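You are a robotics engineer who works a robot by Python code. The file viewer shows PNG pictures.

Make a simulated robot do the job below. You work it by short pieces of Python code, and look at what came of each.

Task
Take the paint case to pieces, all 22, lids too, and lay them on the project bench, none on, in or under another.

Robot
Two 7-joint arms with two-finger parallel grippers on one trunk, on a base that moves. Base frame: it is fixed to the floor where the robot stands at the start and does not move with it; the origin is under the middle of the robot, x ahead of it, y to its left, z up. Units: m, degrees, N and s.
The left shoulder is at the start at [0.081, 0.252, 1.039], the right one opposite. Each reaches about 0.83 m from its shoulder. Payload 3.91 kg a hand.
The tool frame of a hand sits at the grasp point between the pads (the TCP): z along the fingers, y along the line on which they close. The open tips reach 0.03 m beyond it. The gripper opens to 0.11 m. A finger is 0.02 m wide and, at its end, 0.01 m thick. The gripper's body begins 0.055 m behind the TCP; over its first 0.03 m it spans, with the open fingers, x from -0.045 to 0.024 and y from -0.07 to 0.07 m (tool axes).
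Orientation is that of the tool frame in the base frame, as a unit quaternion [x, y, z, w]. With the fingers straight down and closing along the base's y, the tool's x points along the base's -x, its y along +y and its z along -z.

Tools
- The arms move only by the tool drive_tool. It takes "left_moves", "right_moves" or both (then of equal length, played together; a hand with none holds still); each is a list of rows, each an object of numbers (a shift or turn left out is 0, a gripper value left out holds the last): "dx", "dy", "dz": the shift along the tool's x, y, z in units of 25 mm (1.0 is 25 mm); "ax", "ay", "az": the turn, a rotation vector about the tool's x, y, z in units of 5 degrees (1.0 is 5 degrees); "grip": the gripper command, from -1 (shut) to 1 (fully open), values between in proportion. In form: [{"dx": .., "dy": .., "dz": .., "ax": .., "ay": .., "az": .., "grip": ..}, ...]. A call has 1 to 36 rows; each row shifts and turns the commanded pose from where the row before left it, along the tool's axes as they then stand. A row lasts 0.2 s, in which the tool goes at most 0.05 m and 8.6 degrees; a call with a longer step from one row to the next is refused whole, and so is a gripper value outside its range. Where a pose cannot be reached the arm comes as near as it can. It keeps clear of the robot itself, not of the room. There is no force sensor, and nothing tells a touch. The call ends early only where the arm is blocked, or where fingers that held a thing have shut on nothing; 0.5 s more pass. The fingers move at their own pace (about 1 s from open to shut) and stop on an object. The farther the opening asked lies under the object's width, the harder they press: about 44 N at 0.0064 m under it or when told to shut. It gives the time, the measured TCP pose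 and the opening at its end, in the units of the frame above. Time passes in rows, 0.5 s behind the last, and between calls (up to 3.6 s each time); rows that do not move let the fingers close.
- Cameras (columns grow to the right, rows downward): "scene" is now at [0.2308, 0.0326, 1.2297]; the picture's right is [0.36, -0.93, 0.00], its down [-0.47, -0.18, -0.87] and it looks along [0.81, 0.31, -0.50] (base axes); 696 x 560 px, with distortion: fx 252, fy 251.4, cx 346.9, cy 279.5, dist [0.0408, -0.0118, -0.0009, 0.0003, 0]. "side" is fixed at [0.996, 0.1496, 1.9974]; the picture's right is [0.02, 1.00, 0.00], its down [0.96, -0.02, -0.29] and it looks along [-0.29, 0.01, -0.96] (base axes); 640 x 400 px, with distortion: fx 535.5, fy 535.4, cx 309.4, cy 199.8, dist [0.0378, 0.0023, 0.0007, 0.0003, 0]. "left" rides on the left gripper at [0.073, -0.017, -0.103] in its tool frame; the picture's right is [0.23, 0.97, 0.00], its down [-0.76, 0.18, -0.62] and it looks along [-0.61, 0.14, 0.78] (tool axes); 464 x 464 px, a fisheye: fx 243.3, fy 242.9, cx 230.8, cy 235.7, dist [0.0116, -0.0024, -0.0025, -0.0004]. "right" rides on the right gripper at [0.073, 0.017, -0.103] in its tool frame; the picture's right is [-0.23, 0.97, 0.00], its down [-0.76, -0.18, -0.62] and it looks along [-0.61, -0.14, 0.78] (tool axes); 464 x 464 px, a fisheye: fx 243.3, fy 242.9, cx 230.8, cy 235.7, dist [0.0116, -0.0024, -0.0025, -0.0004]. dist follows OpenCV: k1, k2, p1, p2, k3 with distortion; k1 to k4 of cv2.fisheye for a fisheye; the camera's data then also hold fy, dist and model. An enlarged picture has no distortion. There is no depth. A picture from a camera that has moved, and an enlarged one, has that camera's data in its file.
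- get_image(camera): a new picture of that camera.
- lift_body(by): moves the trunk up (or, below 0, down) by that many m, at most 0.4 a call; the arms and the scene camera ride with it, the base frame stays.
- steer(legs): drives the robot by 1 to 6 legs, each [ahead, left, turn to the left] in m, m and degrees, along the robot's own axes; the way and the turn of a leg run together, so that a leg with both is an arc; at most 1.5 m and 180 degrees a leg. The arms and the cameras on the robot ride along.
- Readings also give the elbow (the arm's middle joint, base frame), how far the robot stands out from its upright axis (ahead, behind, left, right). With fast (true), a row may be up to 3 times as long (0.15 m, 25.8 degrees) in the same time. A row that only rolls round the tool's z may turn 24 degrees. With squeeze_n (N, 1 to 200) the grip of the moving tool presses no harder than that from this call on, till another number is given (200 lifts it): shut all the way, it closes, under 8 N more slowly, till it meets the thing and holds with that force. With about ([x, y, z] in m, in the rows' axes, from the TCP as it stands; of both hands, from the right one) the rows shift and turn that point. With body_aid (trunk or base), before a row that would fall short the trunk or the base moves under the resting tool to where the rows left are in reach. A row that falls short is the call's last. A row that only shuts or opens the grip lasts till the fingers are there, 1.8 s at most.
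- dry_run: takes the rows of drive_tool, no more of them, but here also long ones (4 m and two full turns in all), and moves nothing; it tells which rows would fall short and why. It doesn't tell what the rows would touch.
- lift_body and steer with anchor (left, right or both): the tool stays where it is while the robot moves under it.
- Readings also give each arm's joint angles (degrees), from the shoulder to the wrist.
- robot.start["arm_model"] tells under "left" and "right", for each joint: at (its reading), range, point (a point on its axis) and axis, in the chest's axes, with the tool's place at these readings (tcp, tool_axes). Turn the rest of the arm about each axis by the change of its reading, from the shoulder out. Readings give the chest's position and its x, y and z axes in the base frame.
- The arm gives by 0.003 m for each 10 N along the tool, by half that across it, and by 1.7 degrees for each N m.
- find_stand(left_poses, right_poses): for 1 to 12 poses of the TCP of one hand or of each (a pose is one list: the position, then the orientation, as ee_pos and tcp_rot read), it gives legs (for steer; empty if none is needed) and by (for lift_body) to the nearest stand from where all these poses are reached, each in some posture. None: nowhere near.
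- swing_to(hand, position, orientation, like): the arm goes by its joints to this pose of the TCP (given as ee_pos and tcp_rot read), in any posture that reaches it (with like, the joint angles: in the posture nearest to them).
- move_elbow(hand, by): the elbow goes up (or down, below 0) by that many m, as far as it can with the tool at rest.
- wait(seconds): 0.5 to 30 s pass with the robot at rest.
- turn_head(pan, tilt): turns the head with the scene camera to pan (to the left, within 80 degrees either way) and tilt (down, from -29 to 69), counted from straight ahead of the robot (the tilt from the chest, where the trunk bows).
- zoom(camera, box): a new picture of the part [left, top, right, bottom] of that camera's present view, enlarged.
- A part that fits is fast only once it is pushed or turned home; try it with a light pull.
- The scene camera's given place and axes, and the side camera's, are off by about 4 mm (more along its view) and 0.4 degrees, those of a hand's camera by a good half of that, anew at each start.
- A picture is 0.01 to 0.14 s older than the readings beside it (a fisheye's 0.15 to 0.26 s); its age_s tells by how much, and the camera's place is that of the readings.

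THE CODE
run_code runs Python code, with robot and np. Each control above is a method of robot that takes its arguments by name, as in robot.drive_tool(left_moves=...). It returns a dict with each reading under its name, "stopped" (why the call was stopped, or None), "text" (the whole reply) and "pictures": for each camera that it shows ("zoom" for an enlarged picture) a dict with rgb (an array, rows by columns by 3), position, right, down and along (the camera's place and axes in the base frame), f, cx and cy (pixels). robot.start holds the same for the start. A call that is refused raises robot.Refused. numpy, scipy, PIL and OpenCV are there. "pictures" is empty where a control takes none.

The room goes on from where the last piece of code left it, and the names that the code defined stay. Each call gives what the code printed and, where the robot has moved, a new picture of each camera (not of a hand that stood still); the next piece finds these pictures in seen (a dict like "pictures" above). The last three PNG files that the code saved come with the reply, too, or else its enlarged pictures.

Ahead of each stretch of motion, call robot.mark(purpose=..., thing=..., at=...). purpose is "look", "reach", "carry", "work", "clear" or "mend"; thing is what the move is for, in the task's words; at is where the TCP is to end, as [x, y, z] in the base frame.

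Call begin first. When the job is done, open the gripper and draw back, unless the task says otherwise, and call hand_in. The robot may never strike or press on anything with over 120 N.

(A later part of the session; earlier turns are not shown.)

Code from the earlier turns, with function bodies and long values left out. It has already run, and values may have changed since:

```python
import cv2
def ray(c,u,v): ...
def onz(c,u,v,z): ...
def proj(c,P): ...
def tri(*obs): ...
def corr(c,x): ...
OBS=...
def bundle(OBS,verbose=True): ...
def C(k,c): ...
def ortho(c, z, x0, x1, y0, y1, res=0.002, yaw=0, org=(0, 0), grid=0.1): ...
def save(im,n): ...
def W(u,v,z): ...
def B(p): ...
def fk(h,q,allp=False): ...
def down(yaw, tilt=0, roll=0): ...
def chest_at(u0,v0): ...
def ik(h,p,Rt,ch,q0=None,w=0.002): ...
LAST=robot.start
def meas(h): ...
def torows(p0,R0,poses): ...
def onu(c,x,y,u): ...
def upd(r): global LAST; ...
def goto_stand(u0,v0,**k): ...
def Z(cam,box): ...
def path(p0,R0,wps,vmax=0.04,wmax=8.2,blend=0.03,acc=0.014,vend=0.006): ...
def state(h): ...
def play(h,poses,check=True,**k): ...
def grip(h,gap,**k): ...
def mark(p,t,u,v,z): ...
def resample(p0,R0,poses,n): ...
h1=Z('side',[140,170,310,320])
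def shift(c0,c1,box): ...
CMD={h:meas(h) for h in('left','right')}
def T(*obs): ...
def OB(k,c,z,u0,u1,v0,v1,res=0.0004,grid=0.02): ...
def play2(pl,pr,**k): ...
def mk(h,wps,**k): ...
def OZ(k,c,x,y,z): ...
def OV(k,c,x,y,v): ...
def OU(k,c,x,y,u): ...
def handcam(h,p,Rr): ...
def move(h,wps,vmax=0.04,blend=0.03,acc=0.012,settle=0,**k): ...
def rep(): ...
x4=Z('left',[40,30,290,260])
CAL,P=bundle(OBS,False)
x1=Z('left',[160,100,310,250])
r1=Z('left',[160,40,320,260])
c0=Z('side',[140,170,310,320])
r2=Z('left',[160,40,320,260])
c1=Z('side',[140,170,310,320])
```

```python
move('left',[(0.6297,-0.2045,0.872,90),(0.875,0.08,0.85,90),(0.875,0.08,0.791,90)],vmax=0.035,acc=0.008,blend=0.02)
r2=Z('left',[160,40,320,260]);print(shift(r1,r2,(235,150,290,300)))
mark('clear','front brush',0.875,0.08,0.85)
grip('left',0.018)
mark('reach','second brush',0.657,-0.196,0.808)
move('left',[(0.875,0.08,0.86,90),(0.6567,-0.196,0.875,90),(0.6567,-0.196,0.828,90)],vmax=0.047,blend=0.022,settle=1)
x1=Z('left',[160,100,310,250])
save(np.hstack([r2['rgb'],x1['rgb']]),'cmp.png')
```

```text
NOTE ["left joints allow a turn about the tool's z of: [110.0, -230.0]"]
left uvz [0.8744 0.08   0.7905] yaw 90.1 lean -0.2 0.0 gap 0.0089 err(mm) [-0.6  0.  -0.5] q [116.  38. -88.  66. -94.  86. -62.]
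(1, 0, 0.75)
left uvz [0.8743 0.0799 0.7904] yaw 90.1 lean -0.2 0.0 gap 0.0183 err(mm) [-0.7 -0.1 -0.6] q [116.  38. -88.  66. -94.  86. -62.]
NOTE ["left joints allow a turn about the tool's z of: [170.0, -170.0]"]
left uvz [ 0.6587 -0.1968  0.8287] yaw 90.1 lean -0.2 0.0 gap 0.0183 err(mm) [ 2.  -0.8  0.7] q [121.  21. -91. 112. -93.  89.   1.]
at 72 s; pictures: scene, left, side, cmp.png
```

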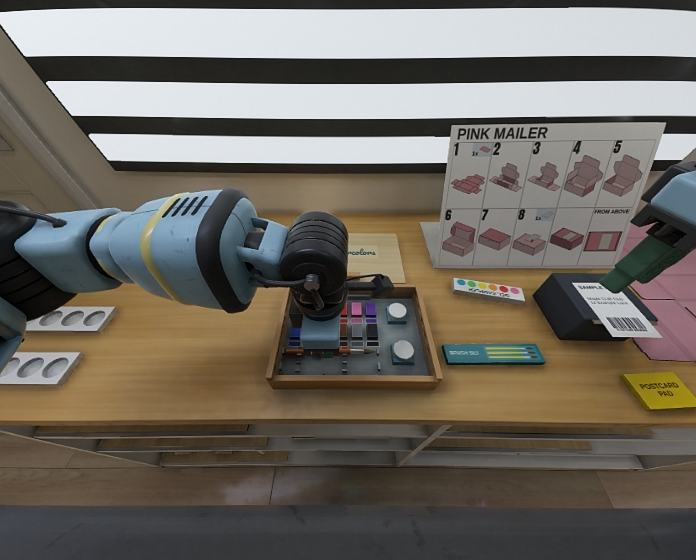

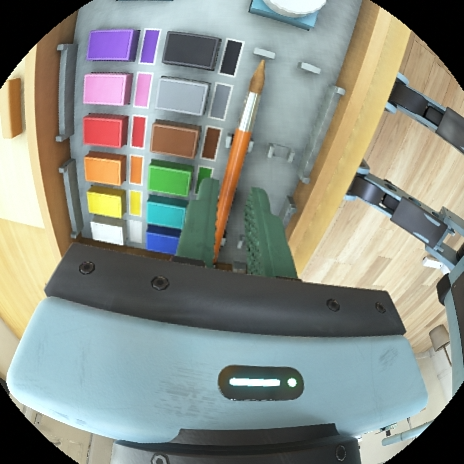

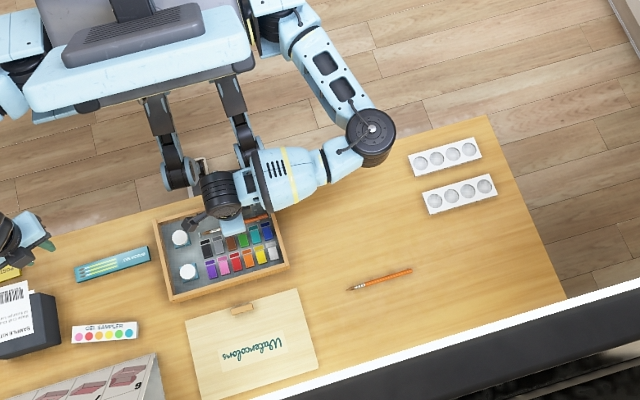

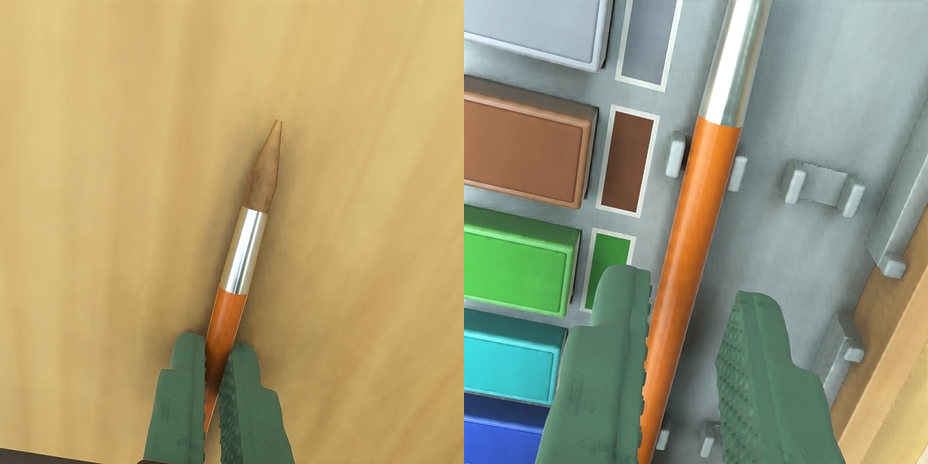

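```python
zt=meas('left')[0][2]-0.029
tp=(OZ('left',x1,186,270,zt)+OZ('left',x1,276,291,zt))/2;bc=(OZ('left',x1,234,118,0.7845)+OZ('left',x1,278,126,0.7845))/2
print(tp,bc)
du=bc[0]-tp[0];uu=0.6567+0.6*du
move('left',[(uu,-0.196,0.8074,90)],acc=0.006)
grip('left',0)
mark('carry','second brush',0.83,0.08,0.791)
move('left',[(uu,-0.196,0.872,90),(0.83,0.08,0.85,90),(0.83,0.08,0.791,90)],vmax=0.035,acc=0.007,blend=0.02)
r2=Z('left',[160,40,320,260])
u2=Z('scene',[270,285,395,385]);u1=Z('side',[195,205,290,290])
save(OB('side',u1,0.786,0.66,0.80,-0.30,-0.10,res=0.00025,grid=0.01),'o1.png')
save(OB('scene',u2,0.786,0.66,0.80,-0.30,-0.10,res=0.00025,grid=0.01),'o2.png')
```

```text
[ 0.6563 -0.2044  0.7997] [ 0.6579 -0.2342  0.7845]
NOTE ["left joints allow a turn about the tool's z of: [170.0, -170.0]"]
left uvz [ 0.6589 -0.1953  0.8077] yaw 90.1 lean -0.2 0.0 gap 0.0183 err(mm) [1.3 0.7 0.3] q [119.  21. -93. 112. -96.  88.   1.]
left uvz [ 0.6581 -0.1967  0.8076] yaw 90.1 lean -0.2 0.0 gap 0.0082 err(mm) [ 0.5 -0.7  0.2] q [119.  21. -93. 112. -96.  88.   1.]
NOTE ["left joints allow a turn about the tool's z of: [110.0, -220.0]"]
left uvz [0.8301 0.08   0.79  ] yaw 90.1 lean -0.2 0.0 gap 0.0082 err(mm) [ 0.1 -0.  -1. ] q [118.  46. -90.  82. -94.  85. -54.]
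at 77 s; pictures: scene, left, side, o1.png, o2.png
```

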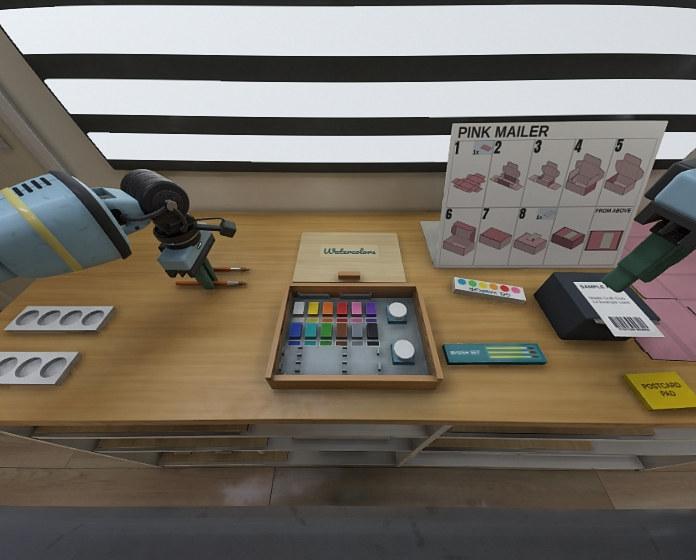

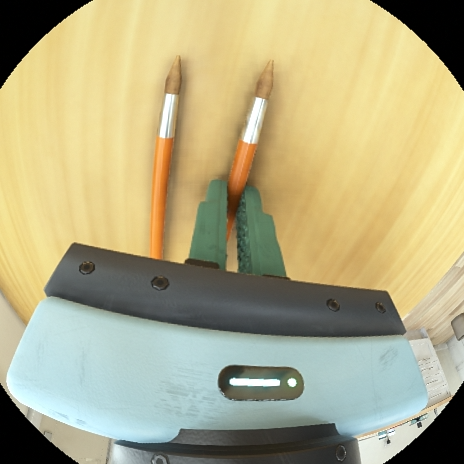

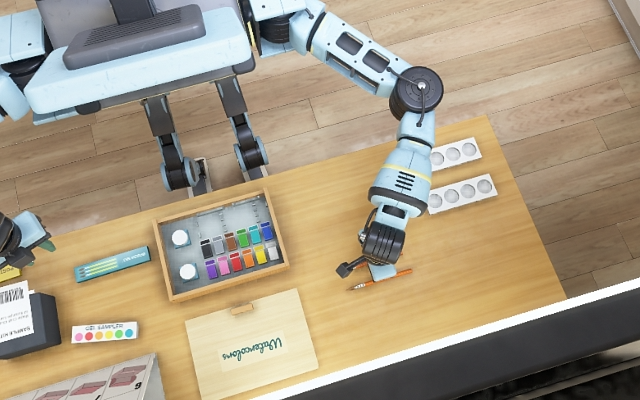

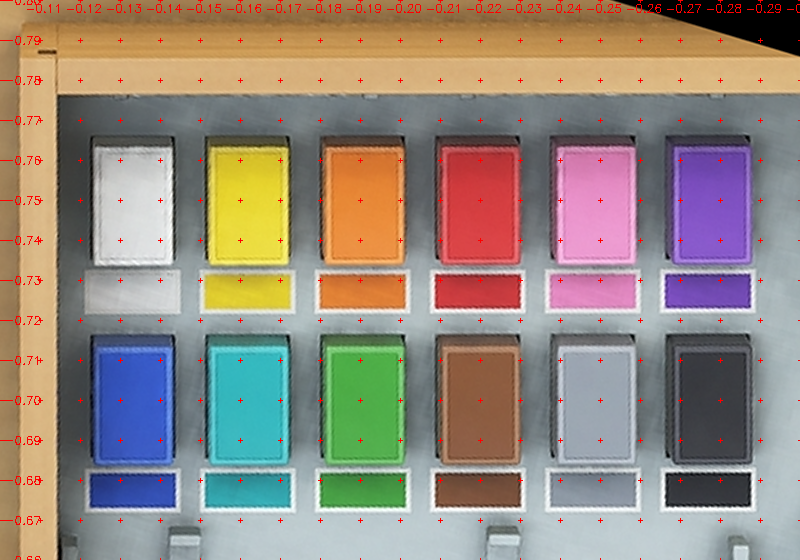

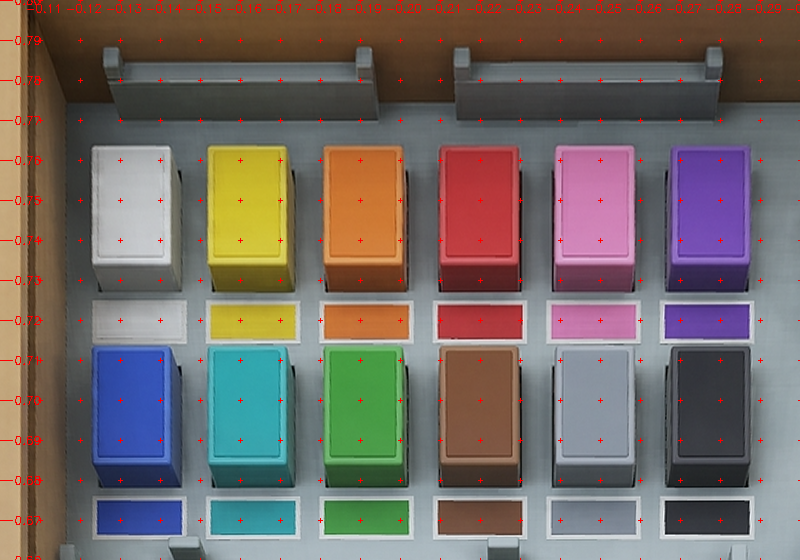

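```python
PV=[-0.133-0.0289*i for i in range(6)]
FR=['blue','teal','green','brown','grey','black'];BK=['white','yellow','orange','red','pink','purple']
PLV=[0.20-0.046*i for i in range(6)]
mark('clear','second brush',0.83,0.08,0.85)
grip('left',0.018)
mark('reach','blue paint pan',0.699,PV[0],0.807)
move('left',[(0.83,0.08,0.865,90),(0.6995,PV[0],0.875,90,0.039),(0.6995,PV[0],0.8072,90,0.039)],vmax=0.045,blend=0.02,acc=0.009,settle=1)
x1=Z('left',[160,110,310,260])
```

```text
left uvz [0.83 0.08 0.79] yaw 90.1 lean -0.2 0.0 gap 0.0176 err(mm) [ 0.  0. -1.] q [118.  46. -90.  82. -94.  85. -54.]
NOTE ["left joints allow a turn about the tool's z of: [160.0, -180.0]"]
left uvz [ 0.7001 -0.1317  0.8083] yaw 90.1 lean -0.2 0.0 gap 0.0384 err(mm) [0.6 1.3 1.1] q [118.  31. -91. 110. -96.  88. -11.]
at 81 s; pictures: scene, left, side, 176_zoom.png
```

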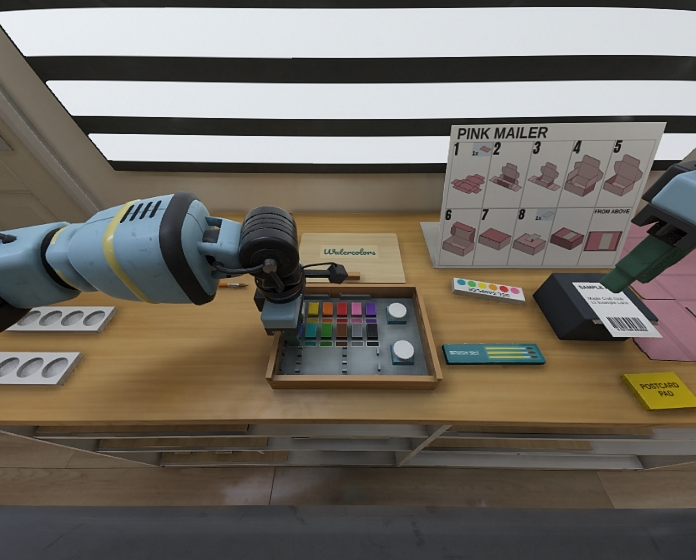

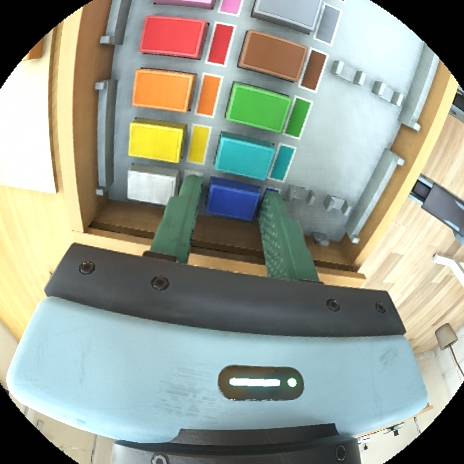

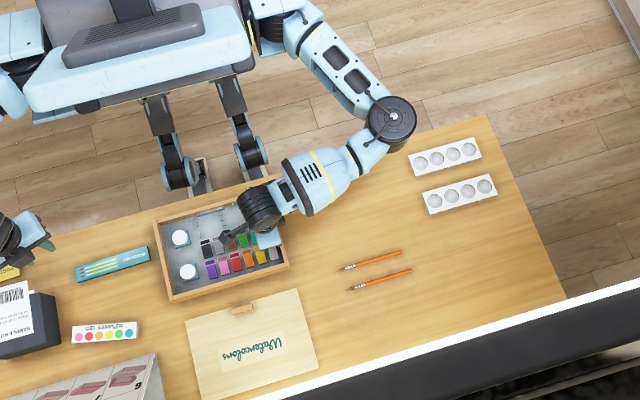

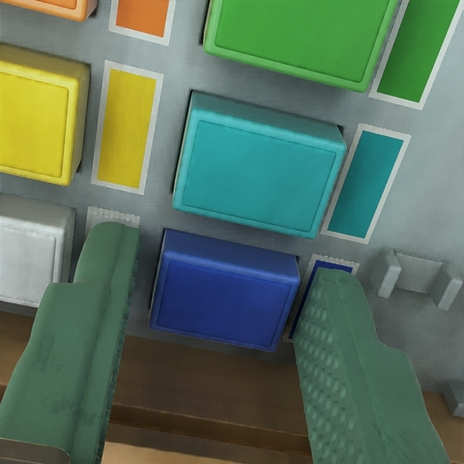

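```python
zt=0.7785
print((OZ('left',x1,139,228,zt)+OZ('left',x1,320,268,zt))/2,np.mean([OZ('left',x1,*p,0.786) for p in[(161,250),(300,281),(276,352),(149,327)]],0))
grip('left',0,squeeze_n=30)
PB=[180,150,290,260]
r1=Z('left',PB);c0=Z('side',[140,170,310,320])
mark('carry','blue paint pan',0.69,PLV[0],0.80)
move('left',[(0.6995,PV[0],0.868,90)],vmax=0.02,acc=0.004)
r2=Z('left',PB);c1=Z('side',[140,170,310,320])
print(shift(c0,c1,(115,115,160,160)),shift(r1,r2,(150,150,320,290)))
p=meas('left')[0]-[0,0,0.03]
q=proj(C('right',seen['right'] if 'right' in seen else robot.get_image(camera='right')['pictures']['right']),p)[0];print(q)
x3=Z('right',[min(q[0]-25,414),q[1]-25,min(q[0]+25,464),q[1]+25])
save(np.hstack([r1['rgb'],r2['rgb'],x3['rgb']]),'cmp.png')
```

```text
[ 0.6997 -0.1412  0.7785] [ 0.6995 -0.1313  0.786 ]
left uvz [ 0.6999 -0.1316  0.8082] yaw 90.1 lean -0.2 0.0 gap 0.0289 err(mm) [0.4 1.4 1. ] q [118.  31. -91. 110. -96.  88. -11.]
NOTE ["left joints allow a turn about the tool's z of: [160.0, -180.0]"]
left uvz [ 0.699  -0.1335  0.8687] yaw 90.1 lean -0.2 0.0 gap 0.0289 err(mm) [-0.5 -0.5  0.7] q [124.  31. -88. 110. -88.  92. -10.]
(0, 0, 1.0) (6, -16, 0.69)
[458.1572 216.7051]
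at 84 s; pictures: scene, left, side, cmp.png
```

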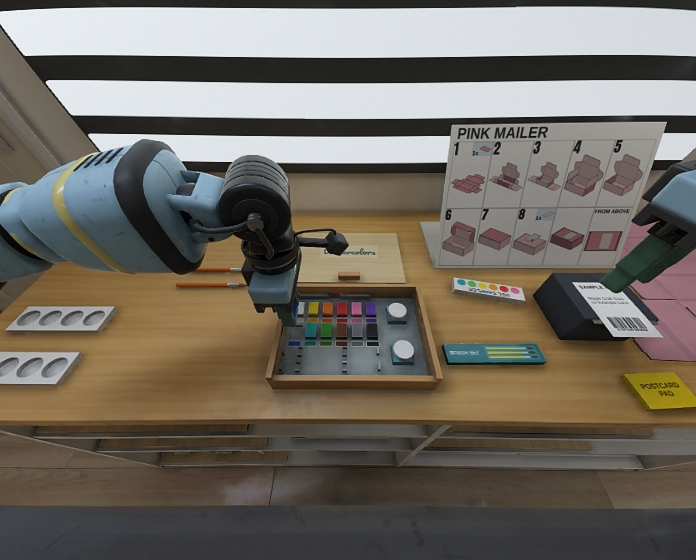

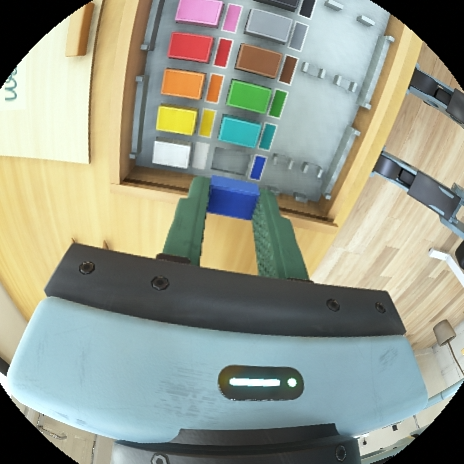

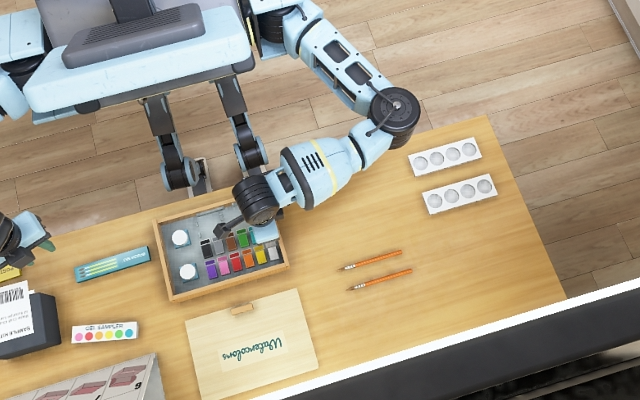

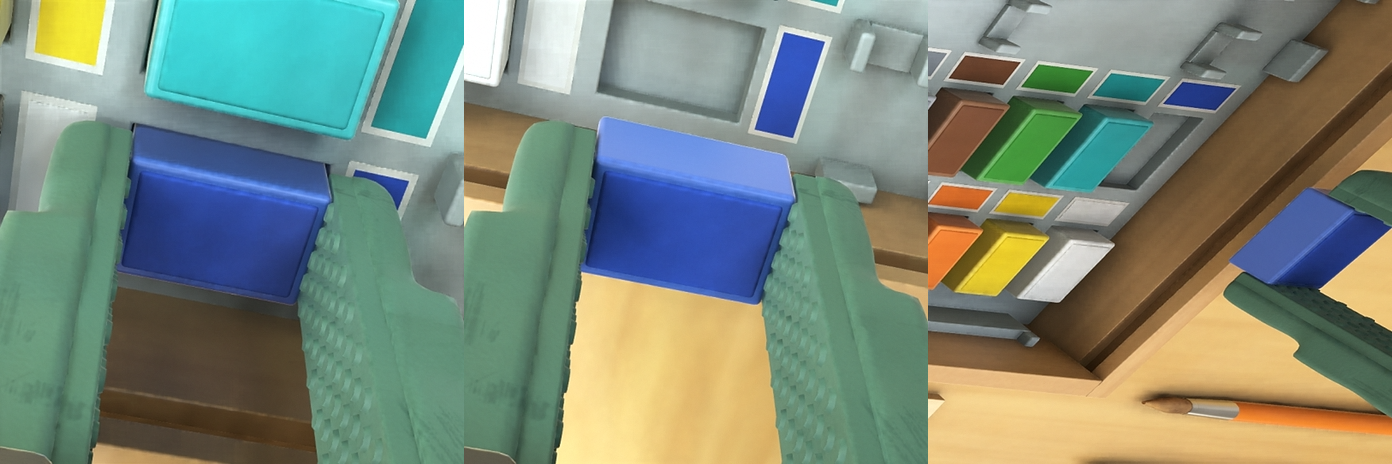

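```python
print(OV('left',r2,230,130,-0.1433),OV('left',r2,230,181,-0.1433))
CREF=Z('side',[140,170,310,320])
def case_ok():
    c=Z('side',[140,170,310,320]);s=shift(CREF,c,(115,115,160,160));s2=shift(CREF,c,(160,320,205,362))
    print('case',s,s2)
    if any(x[2]>0.9 and abs(x[0])+abs(x[1])>1 for x in(s,s2)): raise RuntimeError('case moved')
def zerr(): return meas('left')[0][2]-CMD['left'][0][2]
def release(name,g):
    p=B(CMD['left'][0]);mark('clear',name,p[0],p[1],0.86);grip('left',g)
shots=[]
def carry_pan(name,pu,pv):
    p=B(CMD['left'][0])
    grip('left',0)
    assert 0.027<LAST['left_finger_gap']<0.031
    mark('carry',name,pu,pv,0.7955)
    move('left',[(p[0],p[1],0.875,90),(pu,pv,0.845+0.02*(pv<0.05),90),(pu,pv,0.7955,90)],vmax=0.035,acc=0.007,blend=0.02)
    assert 0.027<LAST['left_finger_gap']<0.031
    shots.append(Z('left',[150,60,330,260])['rgb']);case_ok()
def front_pan(i):
    name=FR[i]+' paint pan';p=B(CMD['left'][0])
    mark('reach',name,0.699,PV[i],0.807)
    move('left',[(p[0],p[1],0.855,90),(0.6993,PV[i]+0.0005,0.875,90),(0.6993,PV[i]+0.0005,0.807,90)],vmax=0.045,blend=0.022,acc=0.009)
    assert zerr()<0.003
    carry_pan(name,0.69,PLV[i])
move('left',[(0.69,PLV[0],0.845,90),(0.69,PLV[0],0.7955,90)],vmax=0.035,acc=0.007,blend=0.02)
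shots.append(Z('left',[150,60,330,260])['rgb'])
release('blue paint pan',0.039)
front_pan(1)
save(np.hstack(shots),'cmp.png')
```

```text
[ 0.6999 -0.1433  0.8352] [ 0.7002 -0.1433  0.8515]
NOTE ["left joints allow a turn about the tool's z of: [110.0, -230.0]"]
left uvz [0.6889 0.2007 0.7954] yaw 90.1 lean -0.2 0.0 gap 0.0289 err(mm) [-1.1  0.7 -0.1] q [115.  77. -89. 109. -94.  83. -58.]
left uvz [0.6888 0.2005 0.7953] yaw 90.1 lean 0.0 0.0 gap 0.0389 err(mm) [-1.2  0.5 -0.2] q [115.  77. -89. 109. -94.  83. -58.]
NOTE ["left joints allow a turn about the tool's z of: [160.0, -180.0]"]
left uvz [ 0.6992 -0.1597  0.8073] yaw 90.1 lean -0.1 0.1 gap 0.0389 err(mm) [-0.1  1.7  0.3] q [119.  26. -92. 107. -95.  88.  -9.]
left uvz [ 0.6993 -0.1607  0.8066] yaw 90.1 lean -0.1 -0.1 gap 0.0290 err(mm) [-0.   0.7 -0.4] q [119.  26. -92. 107. -95.  88.  -9.]
NOTE ["left joints allow a turn about the tool's z of: [120.0, -220.0]"]
left uvz [0.6906 0.1554 0.7961] yaw 90.1 lean -0.1 0.1 gap 0.0290 err(mm) [0.6 1.4 0.6] q [117.  73. -92. 113. -95.  84. -50.]
case (0, 0, 0.99) (0, 0, 0.99)
at 96 s; pictures: scene, left, side, cmp.png
```

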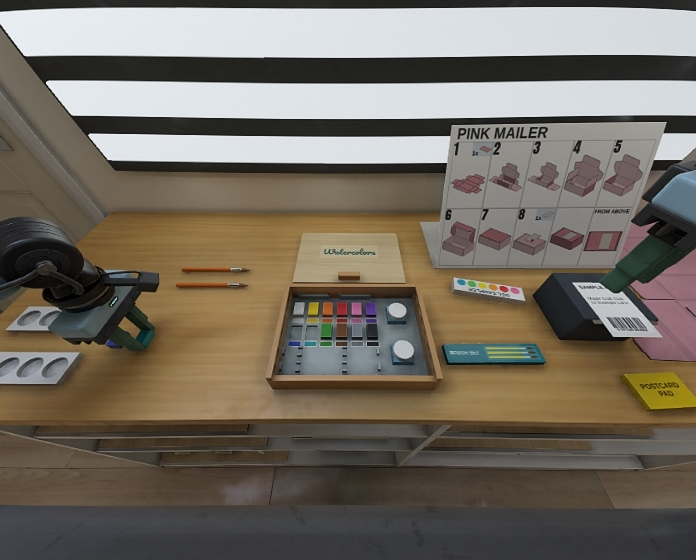

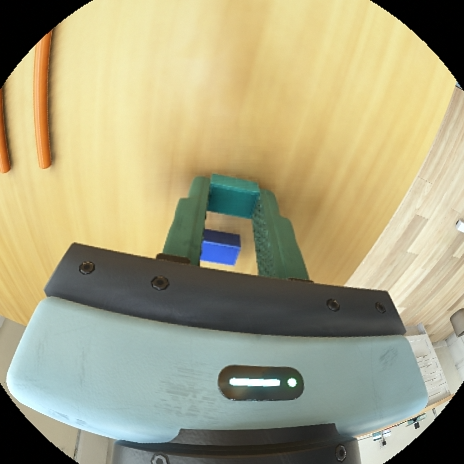

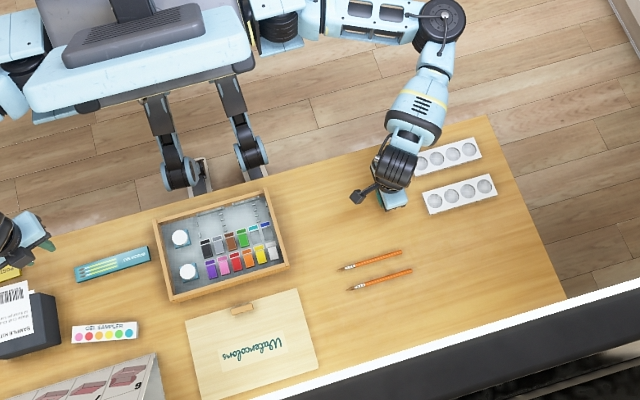

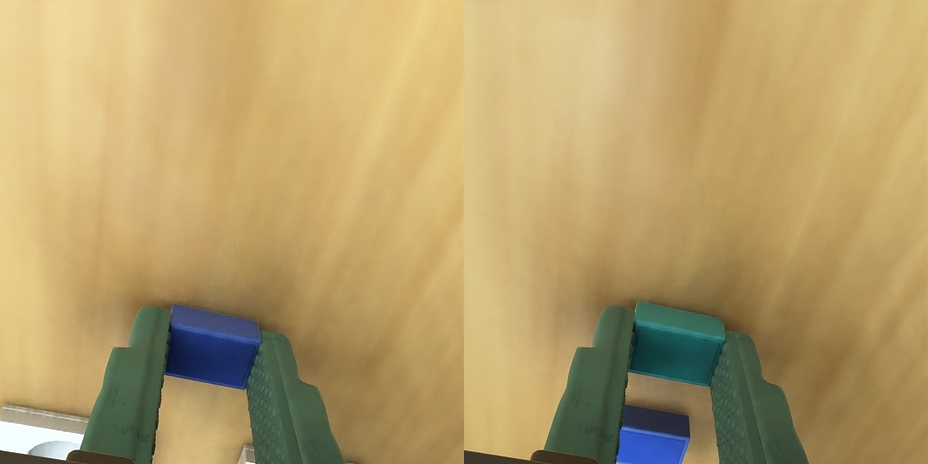

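```python
shots=[]
for i in range(2,6):
    release(FR[i-1]+' paint pan',0.039)
    front_pan(i)
save(np.hstack(shots)[150:],'cmp.png')
```

```text
left uvz [0.6896 0.1539 0.7943] yaw 90.1 lean -0.1 0.1 gap 0.0388 err(mm) [-0.4 -0.1 -1.2] q [117.  73. -92. 113. -95.  83. -50.]
NOTE ["left joints allow a turn about the tool's z of: [160.0, -180.0]"]
left uvz [ 0.6998 -0.1903  0.8073] yaw 90.1 lean -0.2 0.1 gap 0.0388 err(mm) [0.5 0.  0.3] q [119.  21. -92. 104. -95.  88.  -7.]
left uvz [ 0.6994 -0.1904  0.8072] yaw 90.1 lean -0.1 0.1 gap 0.0291 err(mm) [ 0.1 -0.1  0.2] q [119.  21. -92. 104. -95.  88.  -7.]
NOTE ["left joints allow a turn about the tool's z of: [130.0, -210.0]"]
left uvz [0.6904 0.1082 0.7957] yaw 90.1 lean -0.1 0.1 gap 0.0291 err(mm) [0.4 0.2 0.2] q [117.  68. -91. 116. -96.  84. -42.]
case (0, 0, 1.0) (0, 0, 0.99)
left uvz [0.6905 0.1079 0.7937] yaw 90.1 lean -0.1 0.1 gap 0.0388 err(mm) [ 0.5 -0.1 -1.8] q [116.  68. -91. 116. -96.  84. -42.]
NOTE ["left joints allow a turn about the tool's z of: [160.0, -180.0]"]
left uvz [ 0.7002 -0.2206  0.8067] yaw 90.1 lean -0.2 0.1 gap 0.0388 err(mm) [ 0.9 -1.4 -0.3] q [119.  16. -92. 100. -95.  88.  -6.]
left uvz [ 0.6999 -0.2207  0.8067] yaw 90.0 lean -0.1 -0.1 gap 0.0290 err(mm) [ 0.6 -1.5 -0.3] q [119.  16. -92. 100. -95.  88.  -6.]
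NOTE ["left joints allow a turn about the tool's z of: [130.0, -200.0]"]
left uvz [0.6898 0.0626 0.7949] yaw 90.0 lean -0.1 0.1 gap 0.0290 err(mm) [-0.2  0.6 -0.6] q [118.  62. -92. 118. -96.  85. -34.]
case (0, 0, 0.99) (0, 0, 0.98)
left uvz [0.6897 0.0625 0.7949] yaw 90.0 lean -0.1 0.1 gap 0.0388 err(mm) [-0.3  0.5 -0.6] q [118.  62. -92. 118. -96.  85. -34.]
NOTE ["left joints allow a turn about the tool's z of: [160.0, -180.0]"]
left uvz [ 0.7006 -0.2481  0.8068] yaw 90.0 lean -0.2 0.0 gap 0.0388 err(mm) [ 1.3  0.  -0.2] q [120.  11. -93.  96. -94.  87.  -5.]
left uvz [ 0.7004 -0.2481  0.8067] yaw 90.0 lean -0.2 0.0 gap 0.0288 err(mm) [ 1.1  0.  -0.3] q [120.  11. -93.  96. -94.  87.  -5.]
NOTE ["left joints allow a turn about the tool's z of: [140.0, -200.0]"]
left uvz [0.6907 0.0152 0.795 ] yaw 90.1 lean -0.2 0.1 gap 0.0288 err(mm) [ 0.7 -0.8 -0.5] q [117.  55. -92. 118. -97.  86. -27.]
case (0, 0, 0.99) (0, 0, 0.97)
left uvz [0.6907 0.0152 0.7949] yaw 90.1 lean -0.2 0.1 gap 0.0391 err(mm) [ 0.7 -0.8 -0.6] q [117.  55. -92. 118. -97.  86. -27.]
NOTE ["left joints allow a turn about the tool's z of: [160.0, -180.0]"]
left uvz [ 0.7006 -0.277   0.8055] yaw 90.1 lean -0.2 0.1 gap 0.0391 err(mm) [ 1.3  0.  -1.5] q [120.   6. -93.  92. -94.  87.  -4.]
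left uvz [ 0.7007 -0.2769  0.8055] yaw 90.1 lean -0.2 0.1 gap 0.0289 err(mm) [ 1.4  0.1 -1.5] q [120.   6. -93.  92. -94.  87.  -4.]
NOTE ["left joints allow a turn about the tool's z of: [150.0, -190.0]"]
left uvz [ 0.6902 -0.0307  0.7948] yaw 90.1 lean -0.2 0.1 gap 0.0289 err(mm) [ 0.2 -0.7 -0.7] q [117.  48. -92. 118. -97.  86. -20.]
case (0, 0, 0.99) (0, 0, 0.98)
at 129 s; pictures: scene, left, side, cmp.png
```

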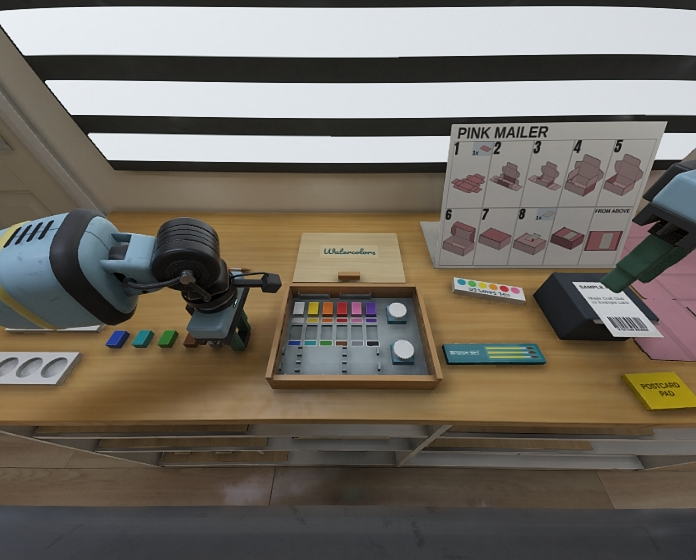

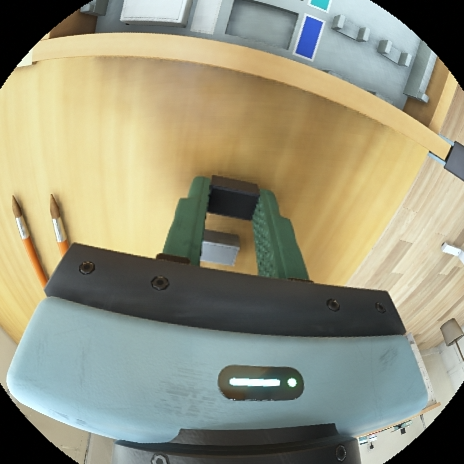

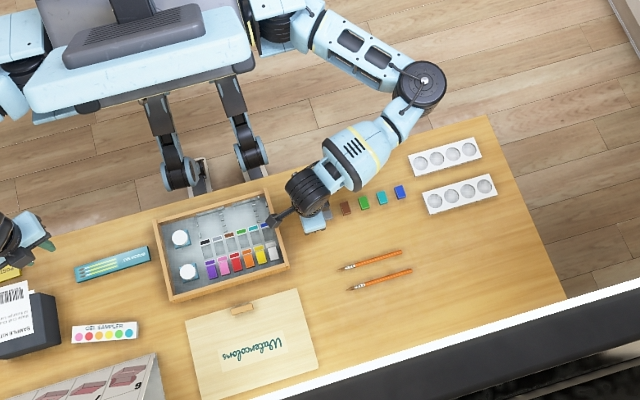

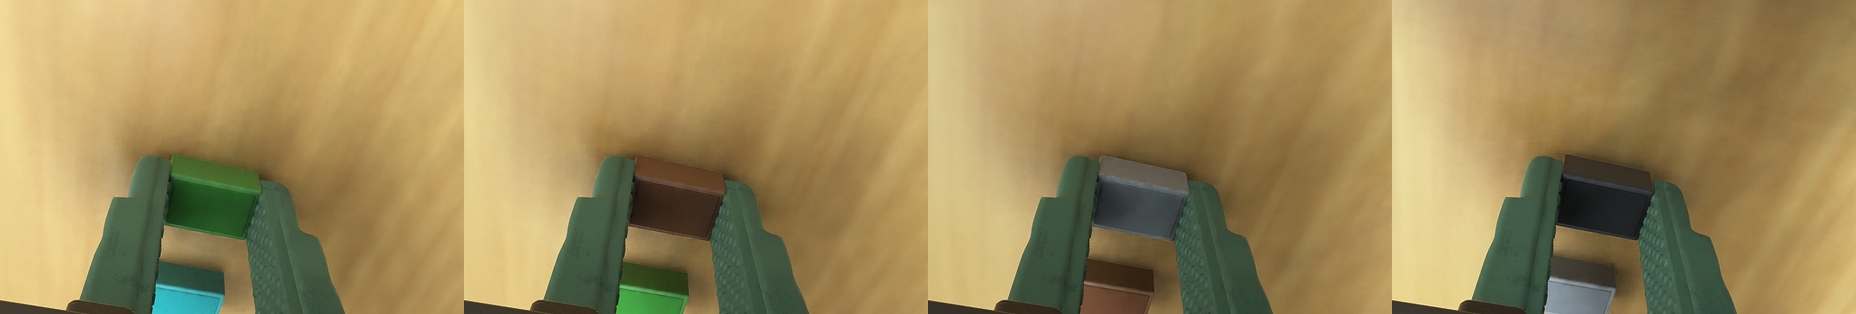

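```python
def hover_back(i):
    name=BK[i]+' paint pan';p=B(CMD['left'][0]);g=LAST['left_finger_gap']
    uu=0.7657-g/2-0.0010
    mark('reach',name,0.749,PV[i],0.807)
    move('left',[(p[0],p[1],0.855+0.015*(p[1]<0.03),90),(uu,PV[i]+0.0005,0.875,90),(uu,PV[i]+0.0005,0.8195,90)],vmax=0.045,blend=0.02,acc=0.008,settle=1)
    x=Z('left',[160,110,310,260])
    p,Rr=meas('left');c=C('left',x);im=cv2.resize(x['rgb'],None,fx=2,fy=2,interpolation=cv2.INTER_CUBIC)
    for y,z,col in[(g/2,0.786,(255,0,0)),(-g/2,0.786,(255,0,0)),(g/2+0.01,0.7905,(0,0,255)),(g/2+0.015,0.8135,(0,160,0))]:
        q=proj(c,[W(B(p)[0]+y,B(p)[1]+dv,z) for dv in(-0.05,0.02)])*2+.5
        cv2.line(im,tuple(q[0].round().astype(int).tolist()),tuple(q[1].round().astype(int).tolist()),col,1,cv2.LINE_AA)
    save(im,'hv.png');return x
release('black paint pan',0.0345)
x1=hover_back(0)
```

```text
left uvz [ 0.6904 -0.0305  0.7939] yaw 90.1 lean -0.1 0.2 gap 0.0347 err(mm) [ 0.4 -0.5 -1.6] q [117.  48. -92. 118. -97.  86. -20.]
NOTE ["left joints allow a turn about the tool's z of: [150.0, -190.0]"]
left uvz [ 0.7487 -0.1329  0.8182] yaw 90.1 lean -0.2 0.1 gap 0.0347 err(mm) [ 1.3 -0.4 -1.3] q [120.  28. -90.  99. -94.  89. -19.]
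at 132 s; pictures: scene, left, side, hv.png
```

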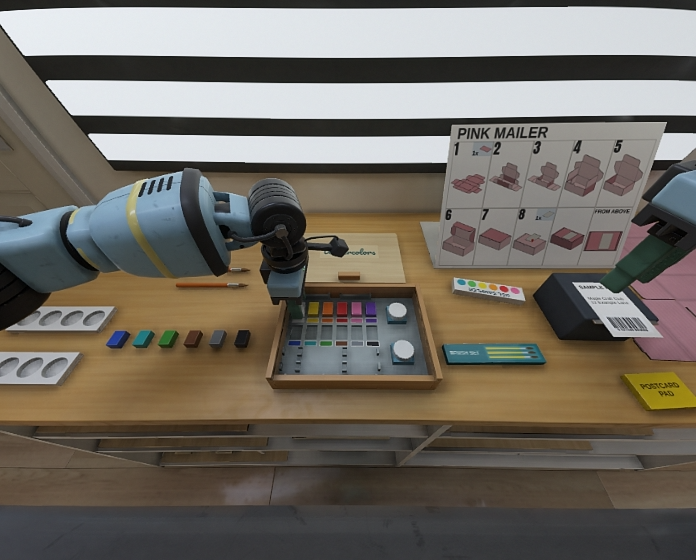

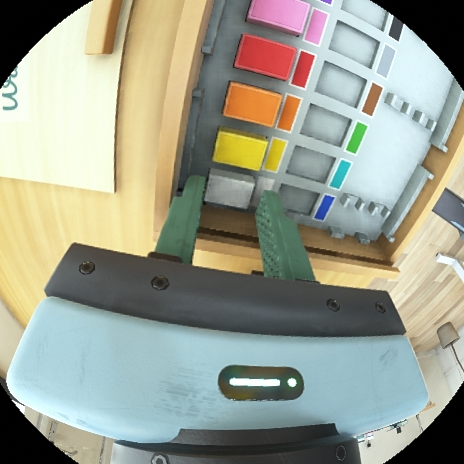

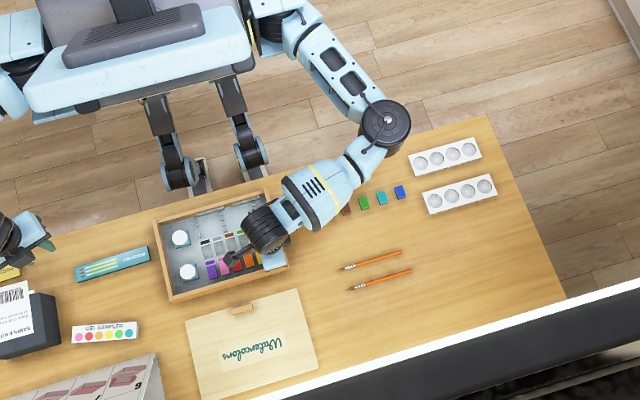

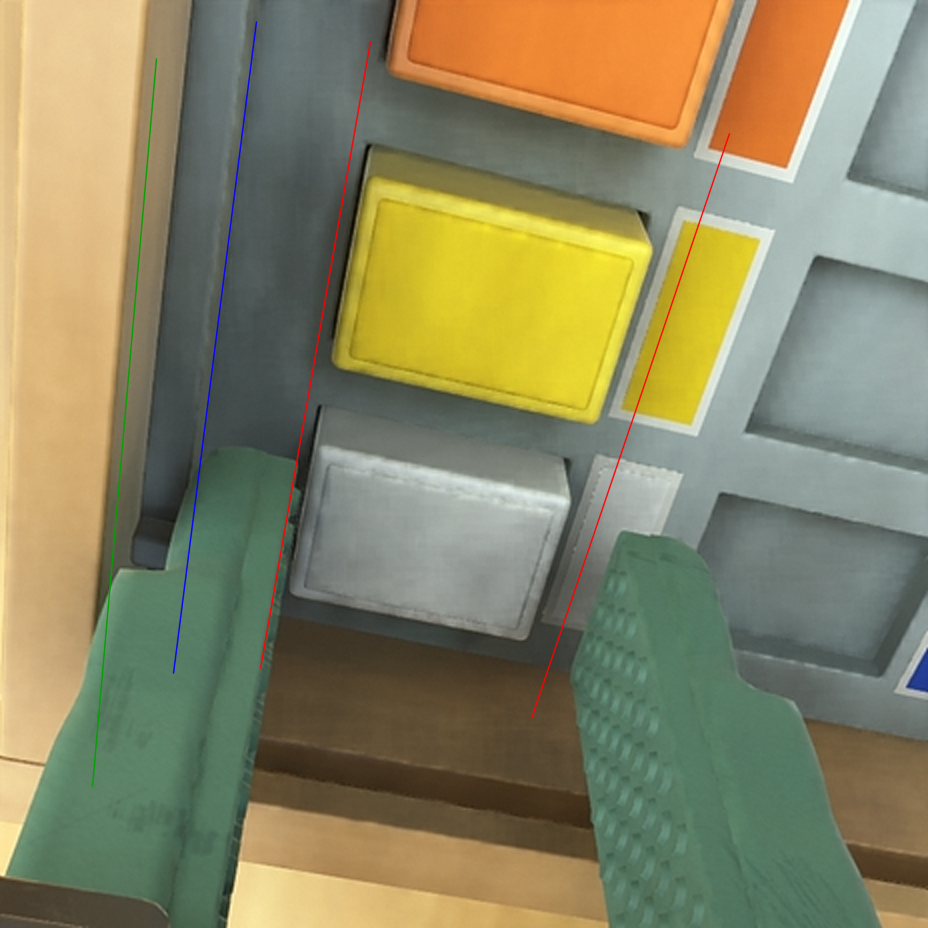

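```python
def take_back(i,du,dc):
    name=BK[i]+' paint pan';p=B(CMD['left'][0])
    move('left',[(p[0]+du,p[1],0.8075,90)],vmax=0.006,acc=0.004,check=False)
    assert zerr()<0.003
    q=W(p[0]+dc,p[1],0.8075)
    play('left',[(q,down(90),0.0),(q,down(90),0.0)],check=False)
    assert 0.027<LAST['left_finger_gap']<0.0305
    pu,pv=0.76,PLV[i];p=B(q)
    mark('carry',name,pu,pv,0.7955)
    move('left',[(p[0],p[1],0.875,90),(pu,pv,0.845+0.02*(pv<0.05),90),(pu,pv,0.7958,90)],vmax=0.035,acc=0.007,blend=0.02)
    assert 0.027<LAST['left_finger_gap']<0.031
    shots.append(Z('left',[150,60,330,260])['rgb']);case_ok()
shots=[]
take_back(0,-0.0003,0.0008)
release('white paint pan',0.0345)
x1=hover_back(1)
```

```text
NOTE ["left joints allow a turn about the tool's z of: [150.0, -190.0]"]
left uvz [ 0.7469 -0.1334  0.8055] yaw 90.1 lean -0.1 0.2 gap 0.0347 err(mm) [-0.2 -0.9 -2. ] q [119.  28. -91.  99. -95.  88. -19.]
NOTE ["left joints allow a turn about the tool's z of: [150.0, -190.0]"]
left uvz [ 0.7479 -0.1328  0.8064] yaw 90.1 lean -0.3 -0.2 gap 0.0288 err(mm) [-0.3 -0.3 -1.1] q [118.  28. -91.  98. -95.  88. -19.]
NOTE ["left joints allow a turn about the tool's z of: [100.0, -230.0]"]
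left uvz [0.761  0.1994 0.7964] yaw 90.0 lean -0.2 -0.3 gap 0.0288 err(mm) [ 1.  -0.6  0.6] q [116.  66. -89.  92. -93.  84. -63.]
case (0, 0, 0.98) (0, 0, 0.97)
left uvz [0.761  0.1994 0.7962] yaw 90.0 lean -0.2 -0.3 gap 0.0350 err(mm) [ 1.  -0.6  0.4] q [116.  66. -89.  92. -93.  84. -63.]
NOTE ["left joints allow a turn about the tool's z of: [150.0, -190.0]"]
left uvz [ 0.748  -0.1624  0.8195] yaw 90.1 lean -0.2 -0.1 gap 0.0350 err(mm) [ 0.8 -1.   0. ] q [120.  23. -91.  96. -93.  89. -17.]
at 141 s; pictures: scene, left, side, hv.png
```

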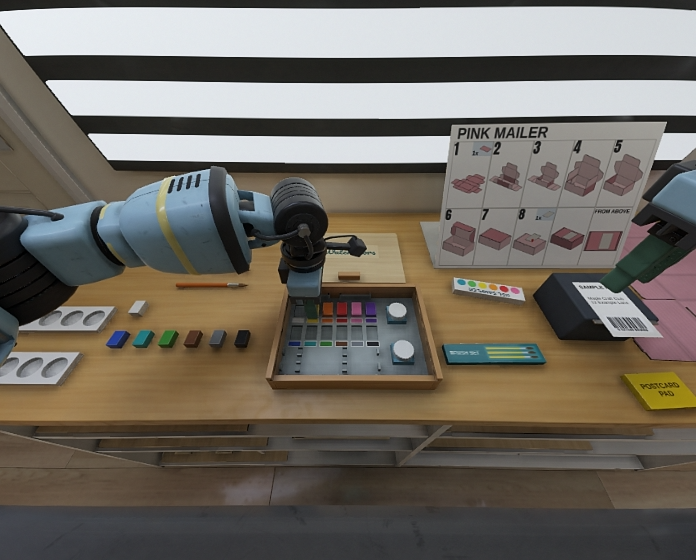

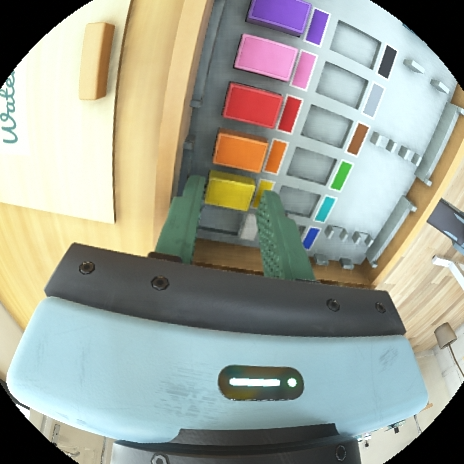

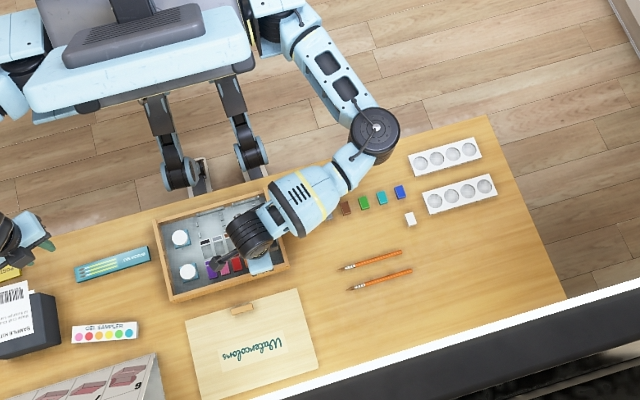

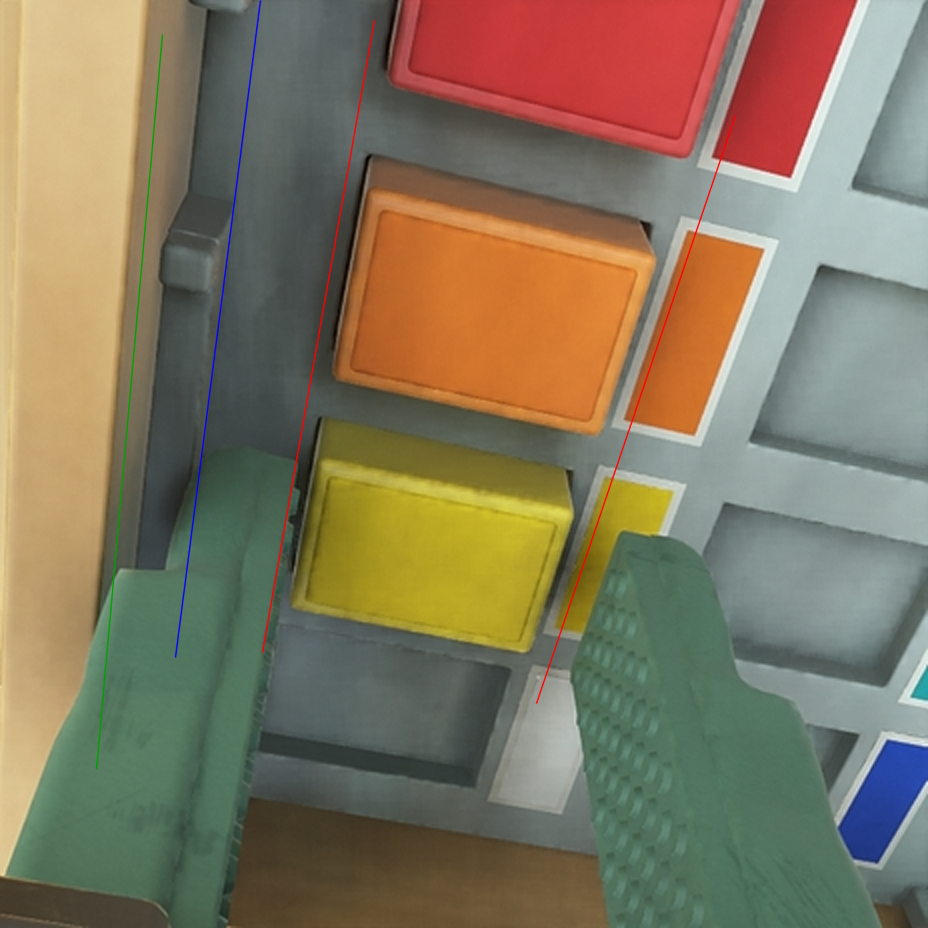

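```python
take_back(1,-0.0003,0.0008)
release('yellow paint pan',0.0345)
x1=hover_back(2)
```

```text
NOTE ["left joints allow a turn about the tool's z of: [150.0, -190.0]"]
left uvz [ 0.7478 -0.162   0.8083] yaw 90.1 lean -0.3 -0.2 gap 0.0350 err(mm) [ 0.9 -0.6  0.8] q [119.  23. -91.  96. -94.  88. -17.]
NOTE ["left joints allow a turn about the tool's z of: [150.0, -190.0]"]
left uvz [ 0.7478 -0.1628  0.8079] yaw 90.2 lean -0.2 -0.1 gap 0.0290 err(mm) [-0.2 -1.4  0.4] q [119.  23. -91.  96. -94.  88. -17.]
NOTE ["left joints allow a turn about the tool's z of: [110.0, -220.0]"]
left uvz [0.7595 0.1538 0.7956] yaw 90.2 lean -0.3 -0.0 gap 0.0288 err(mm) [-0.5 -0.2 -0.2] q [116.  63. -89.  97. -94.  85. -56.]
case (0, 0, 0.98) (0, 0, 0.97)
left uvz [0.7602 0.1523 0.7957] yaw 90.0 lean -0.4 -0.3 gap 0.0349 err(mm) [ 0.2 -1.7 -0.1] q [116.  62. -89.  97. -94.  85. -56.]
NOTE ["left joints allow a turn about the tool's z of: [150.0, -190.0]"]
left uvz [ 0.7475 -0.1894  0.8192] yaw 90.1 lean -0.2 -0.1 gap 0.0349 err(mm) [ 0.3  0.9 -0.3] q [120.  19. -90.  93. -94.  89. -16.]
at 150 s; pictures: scene, left, side, hv.png
```

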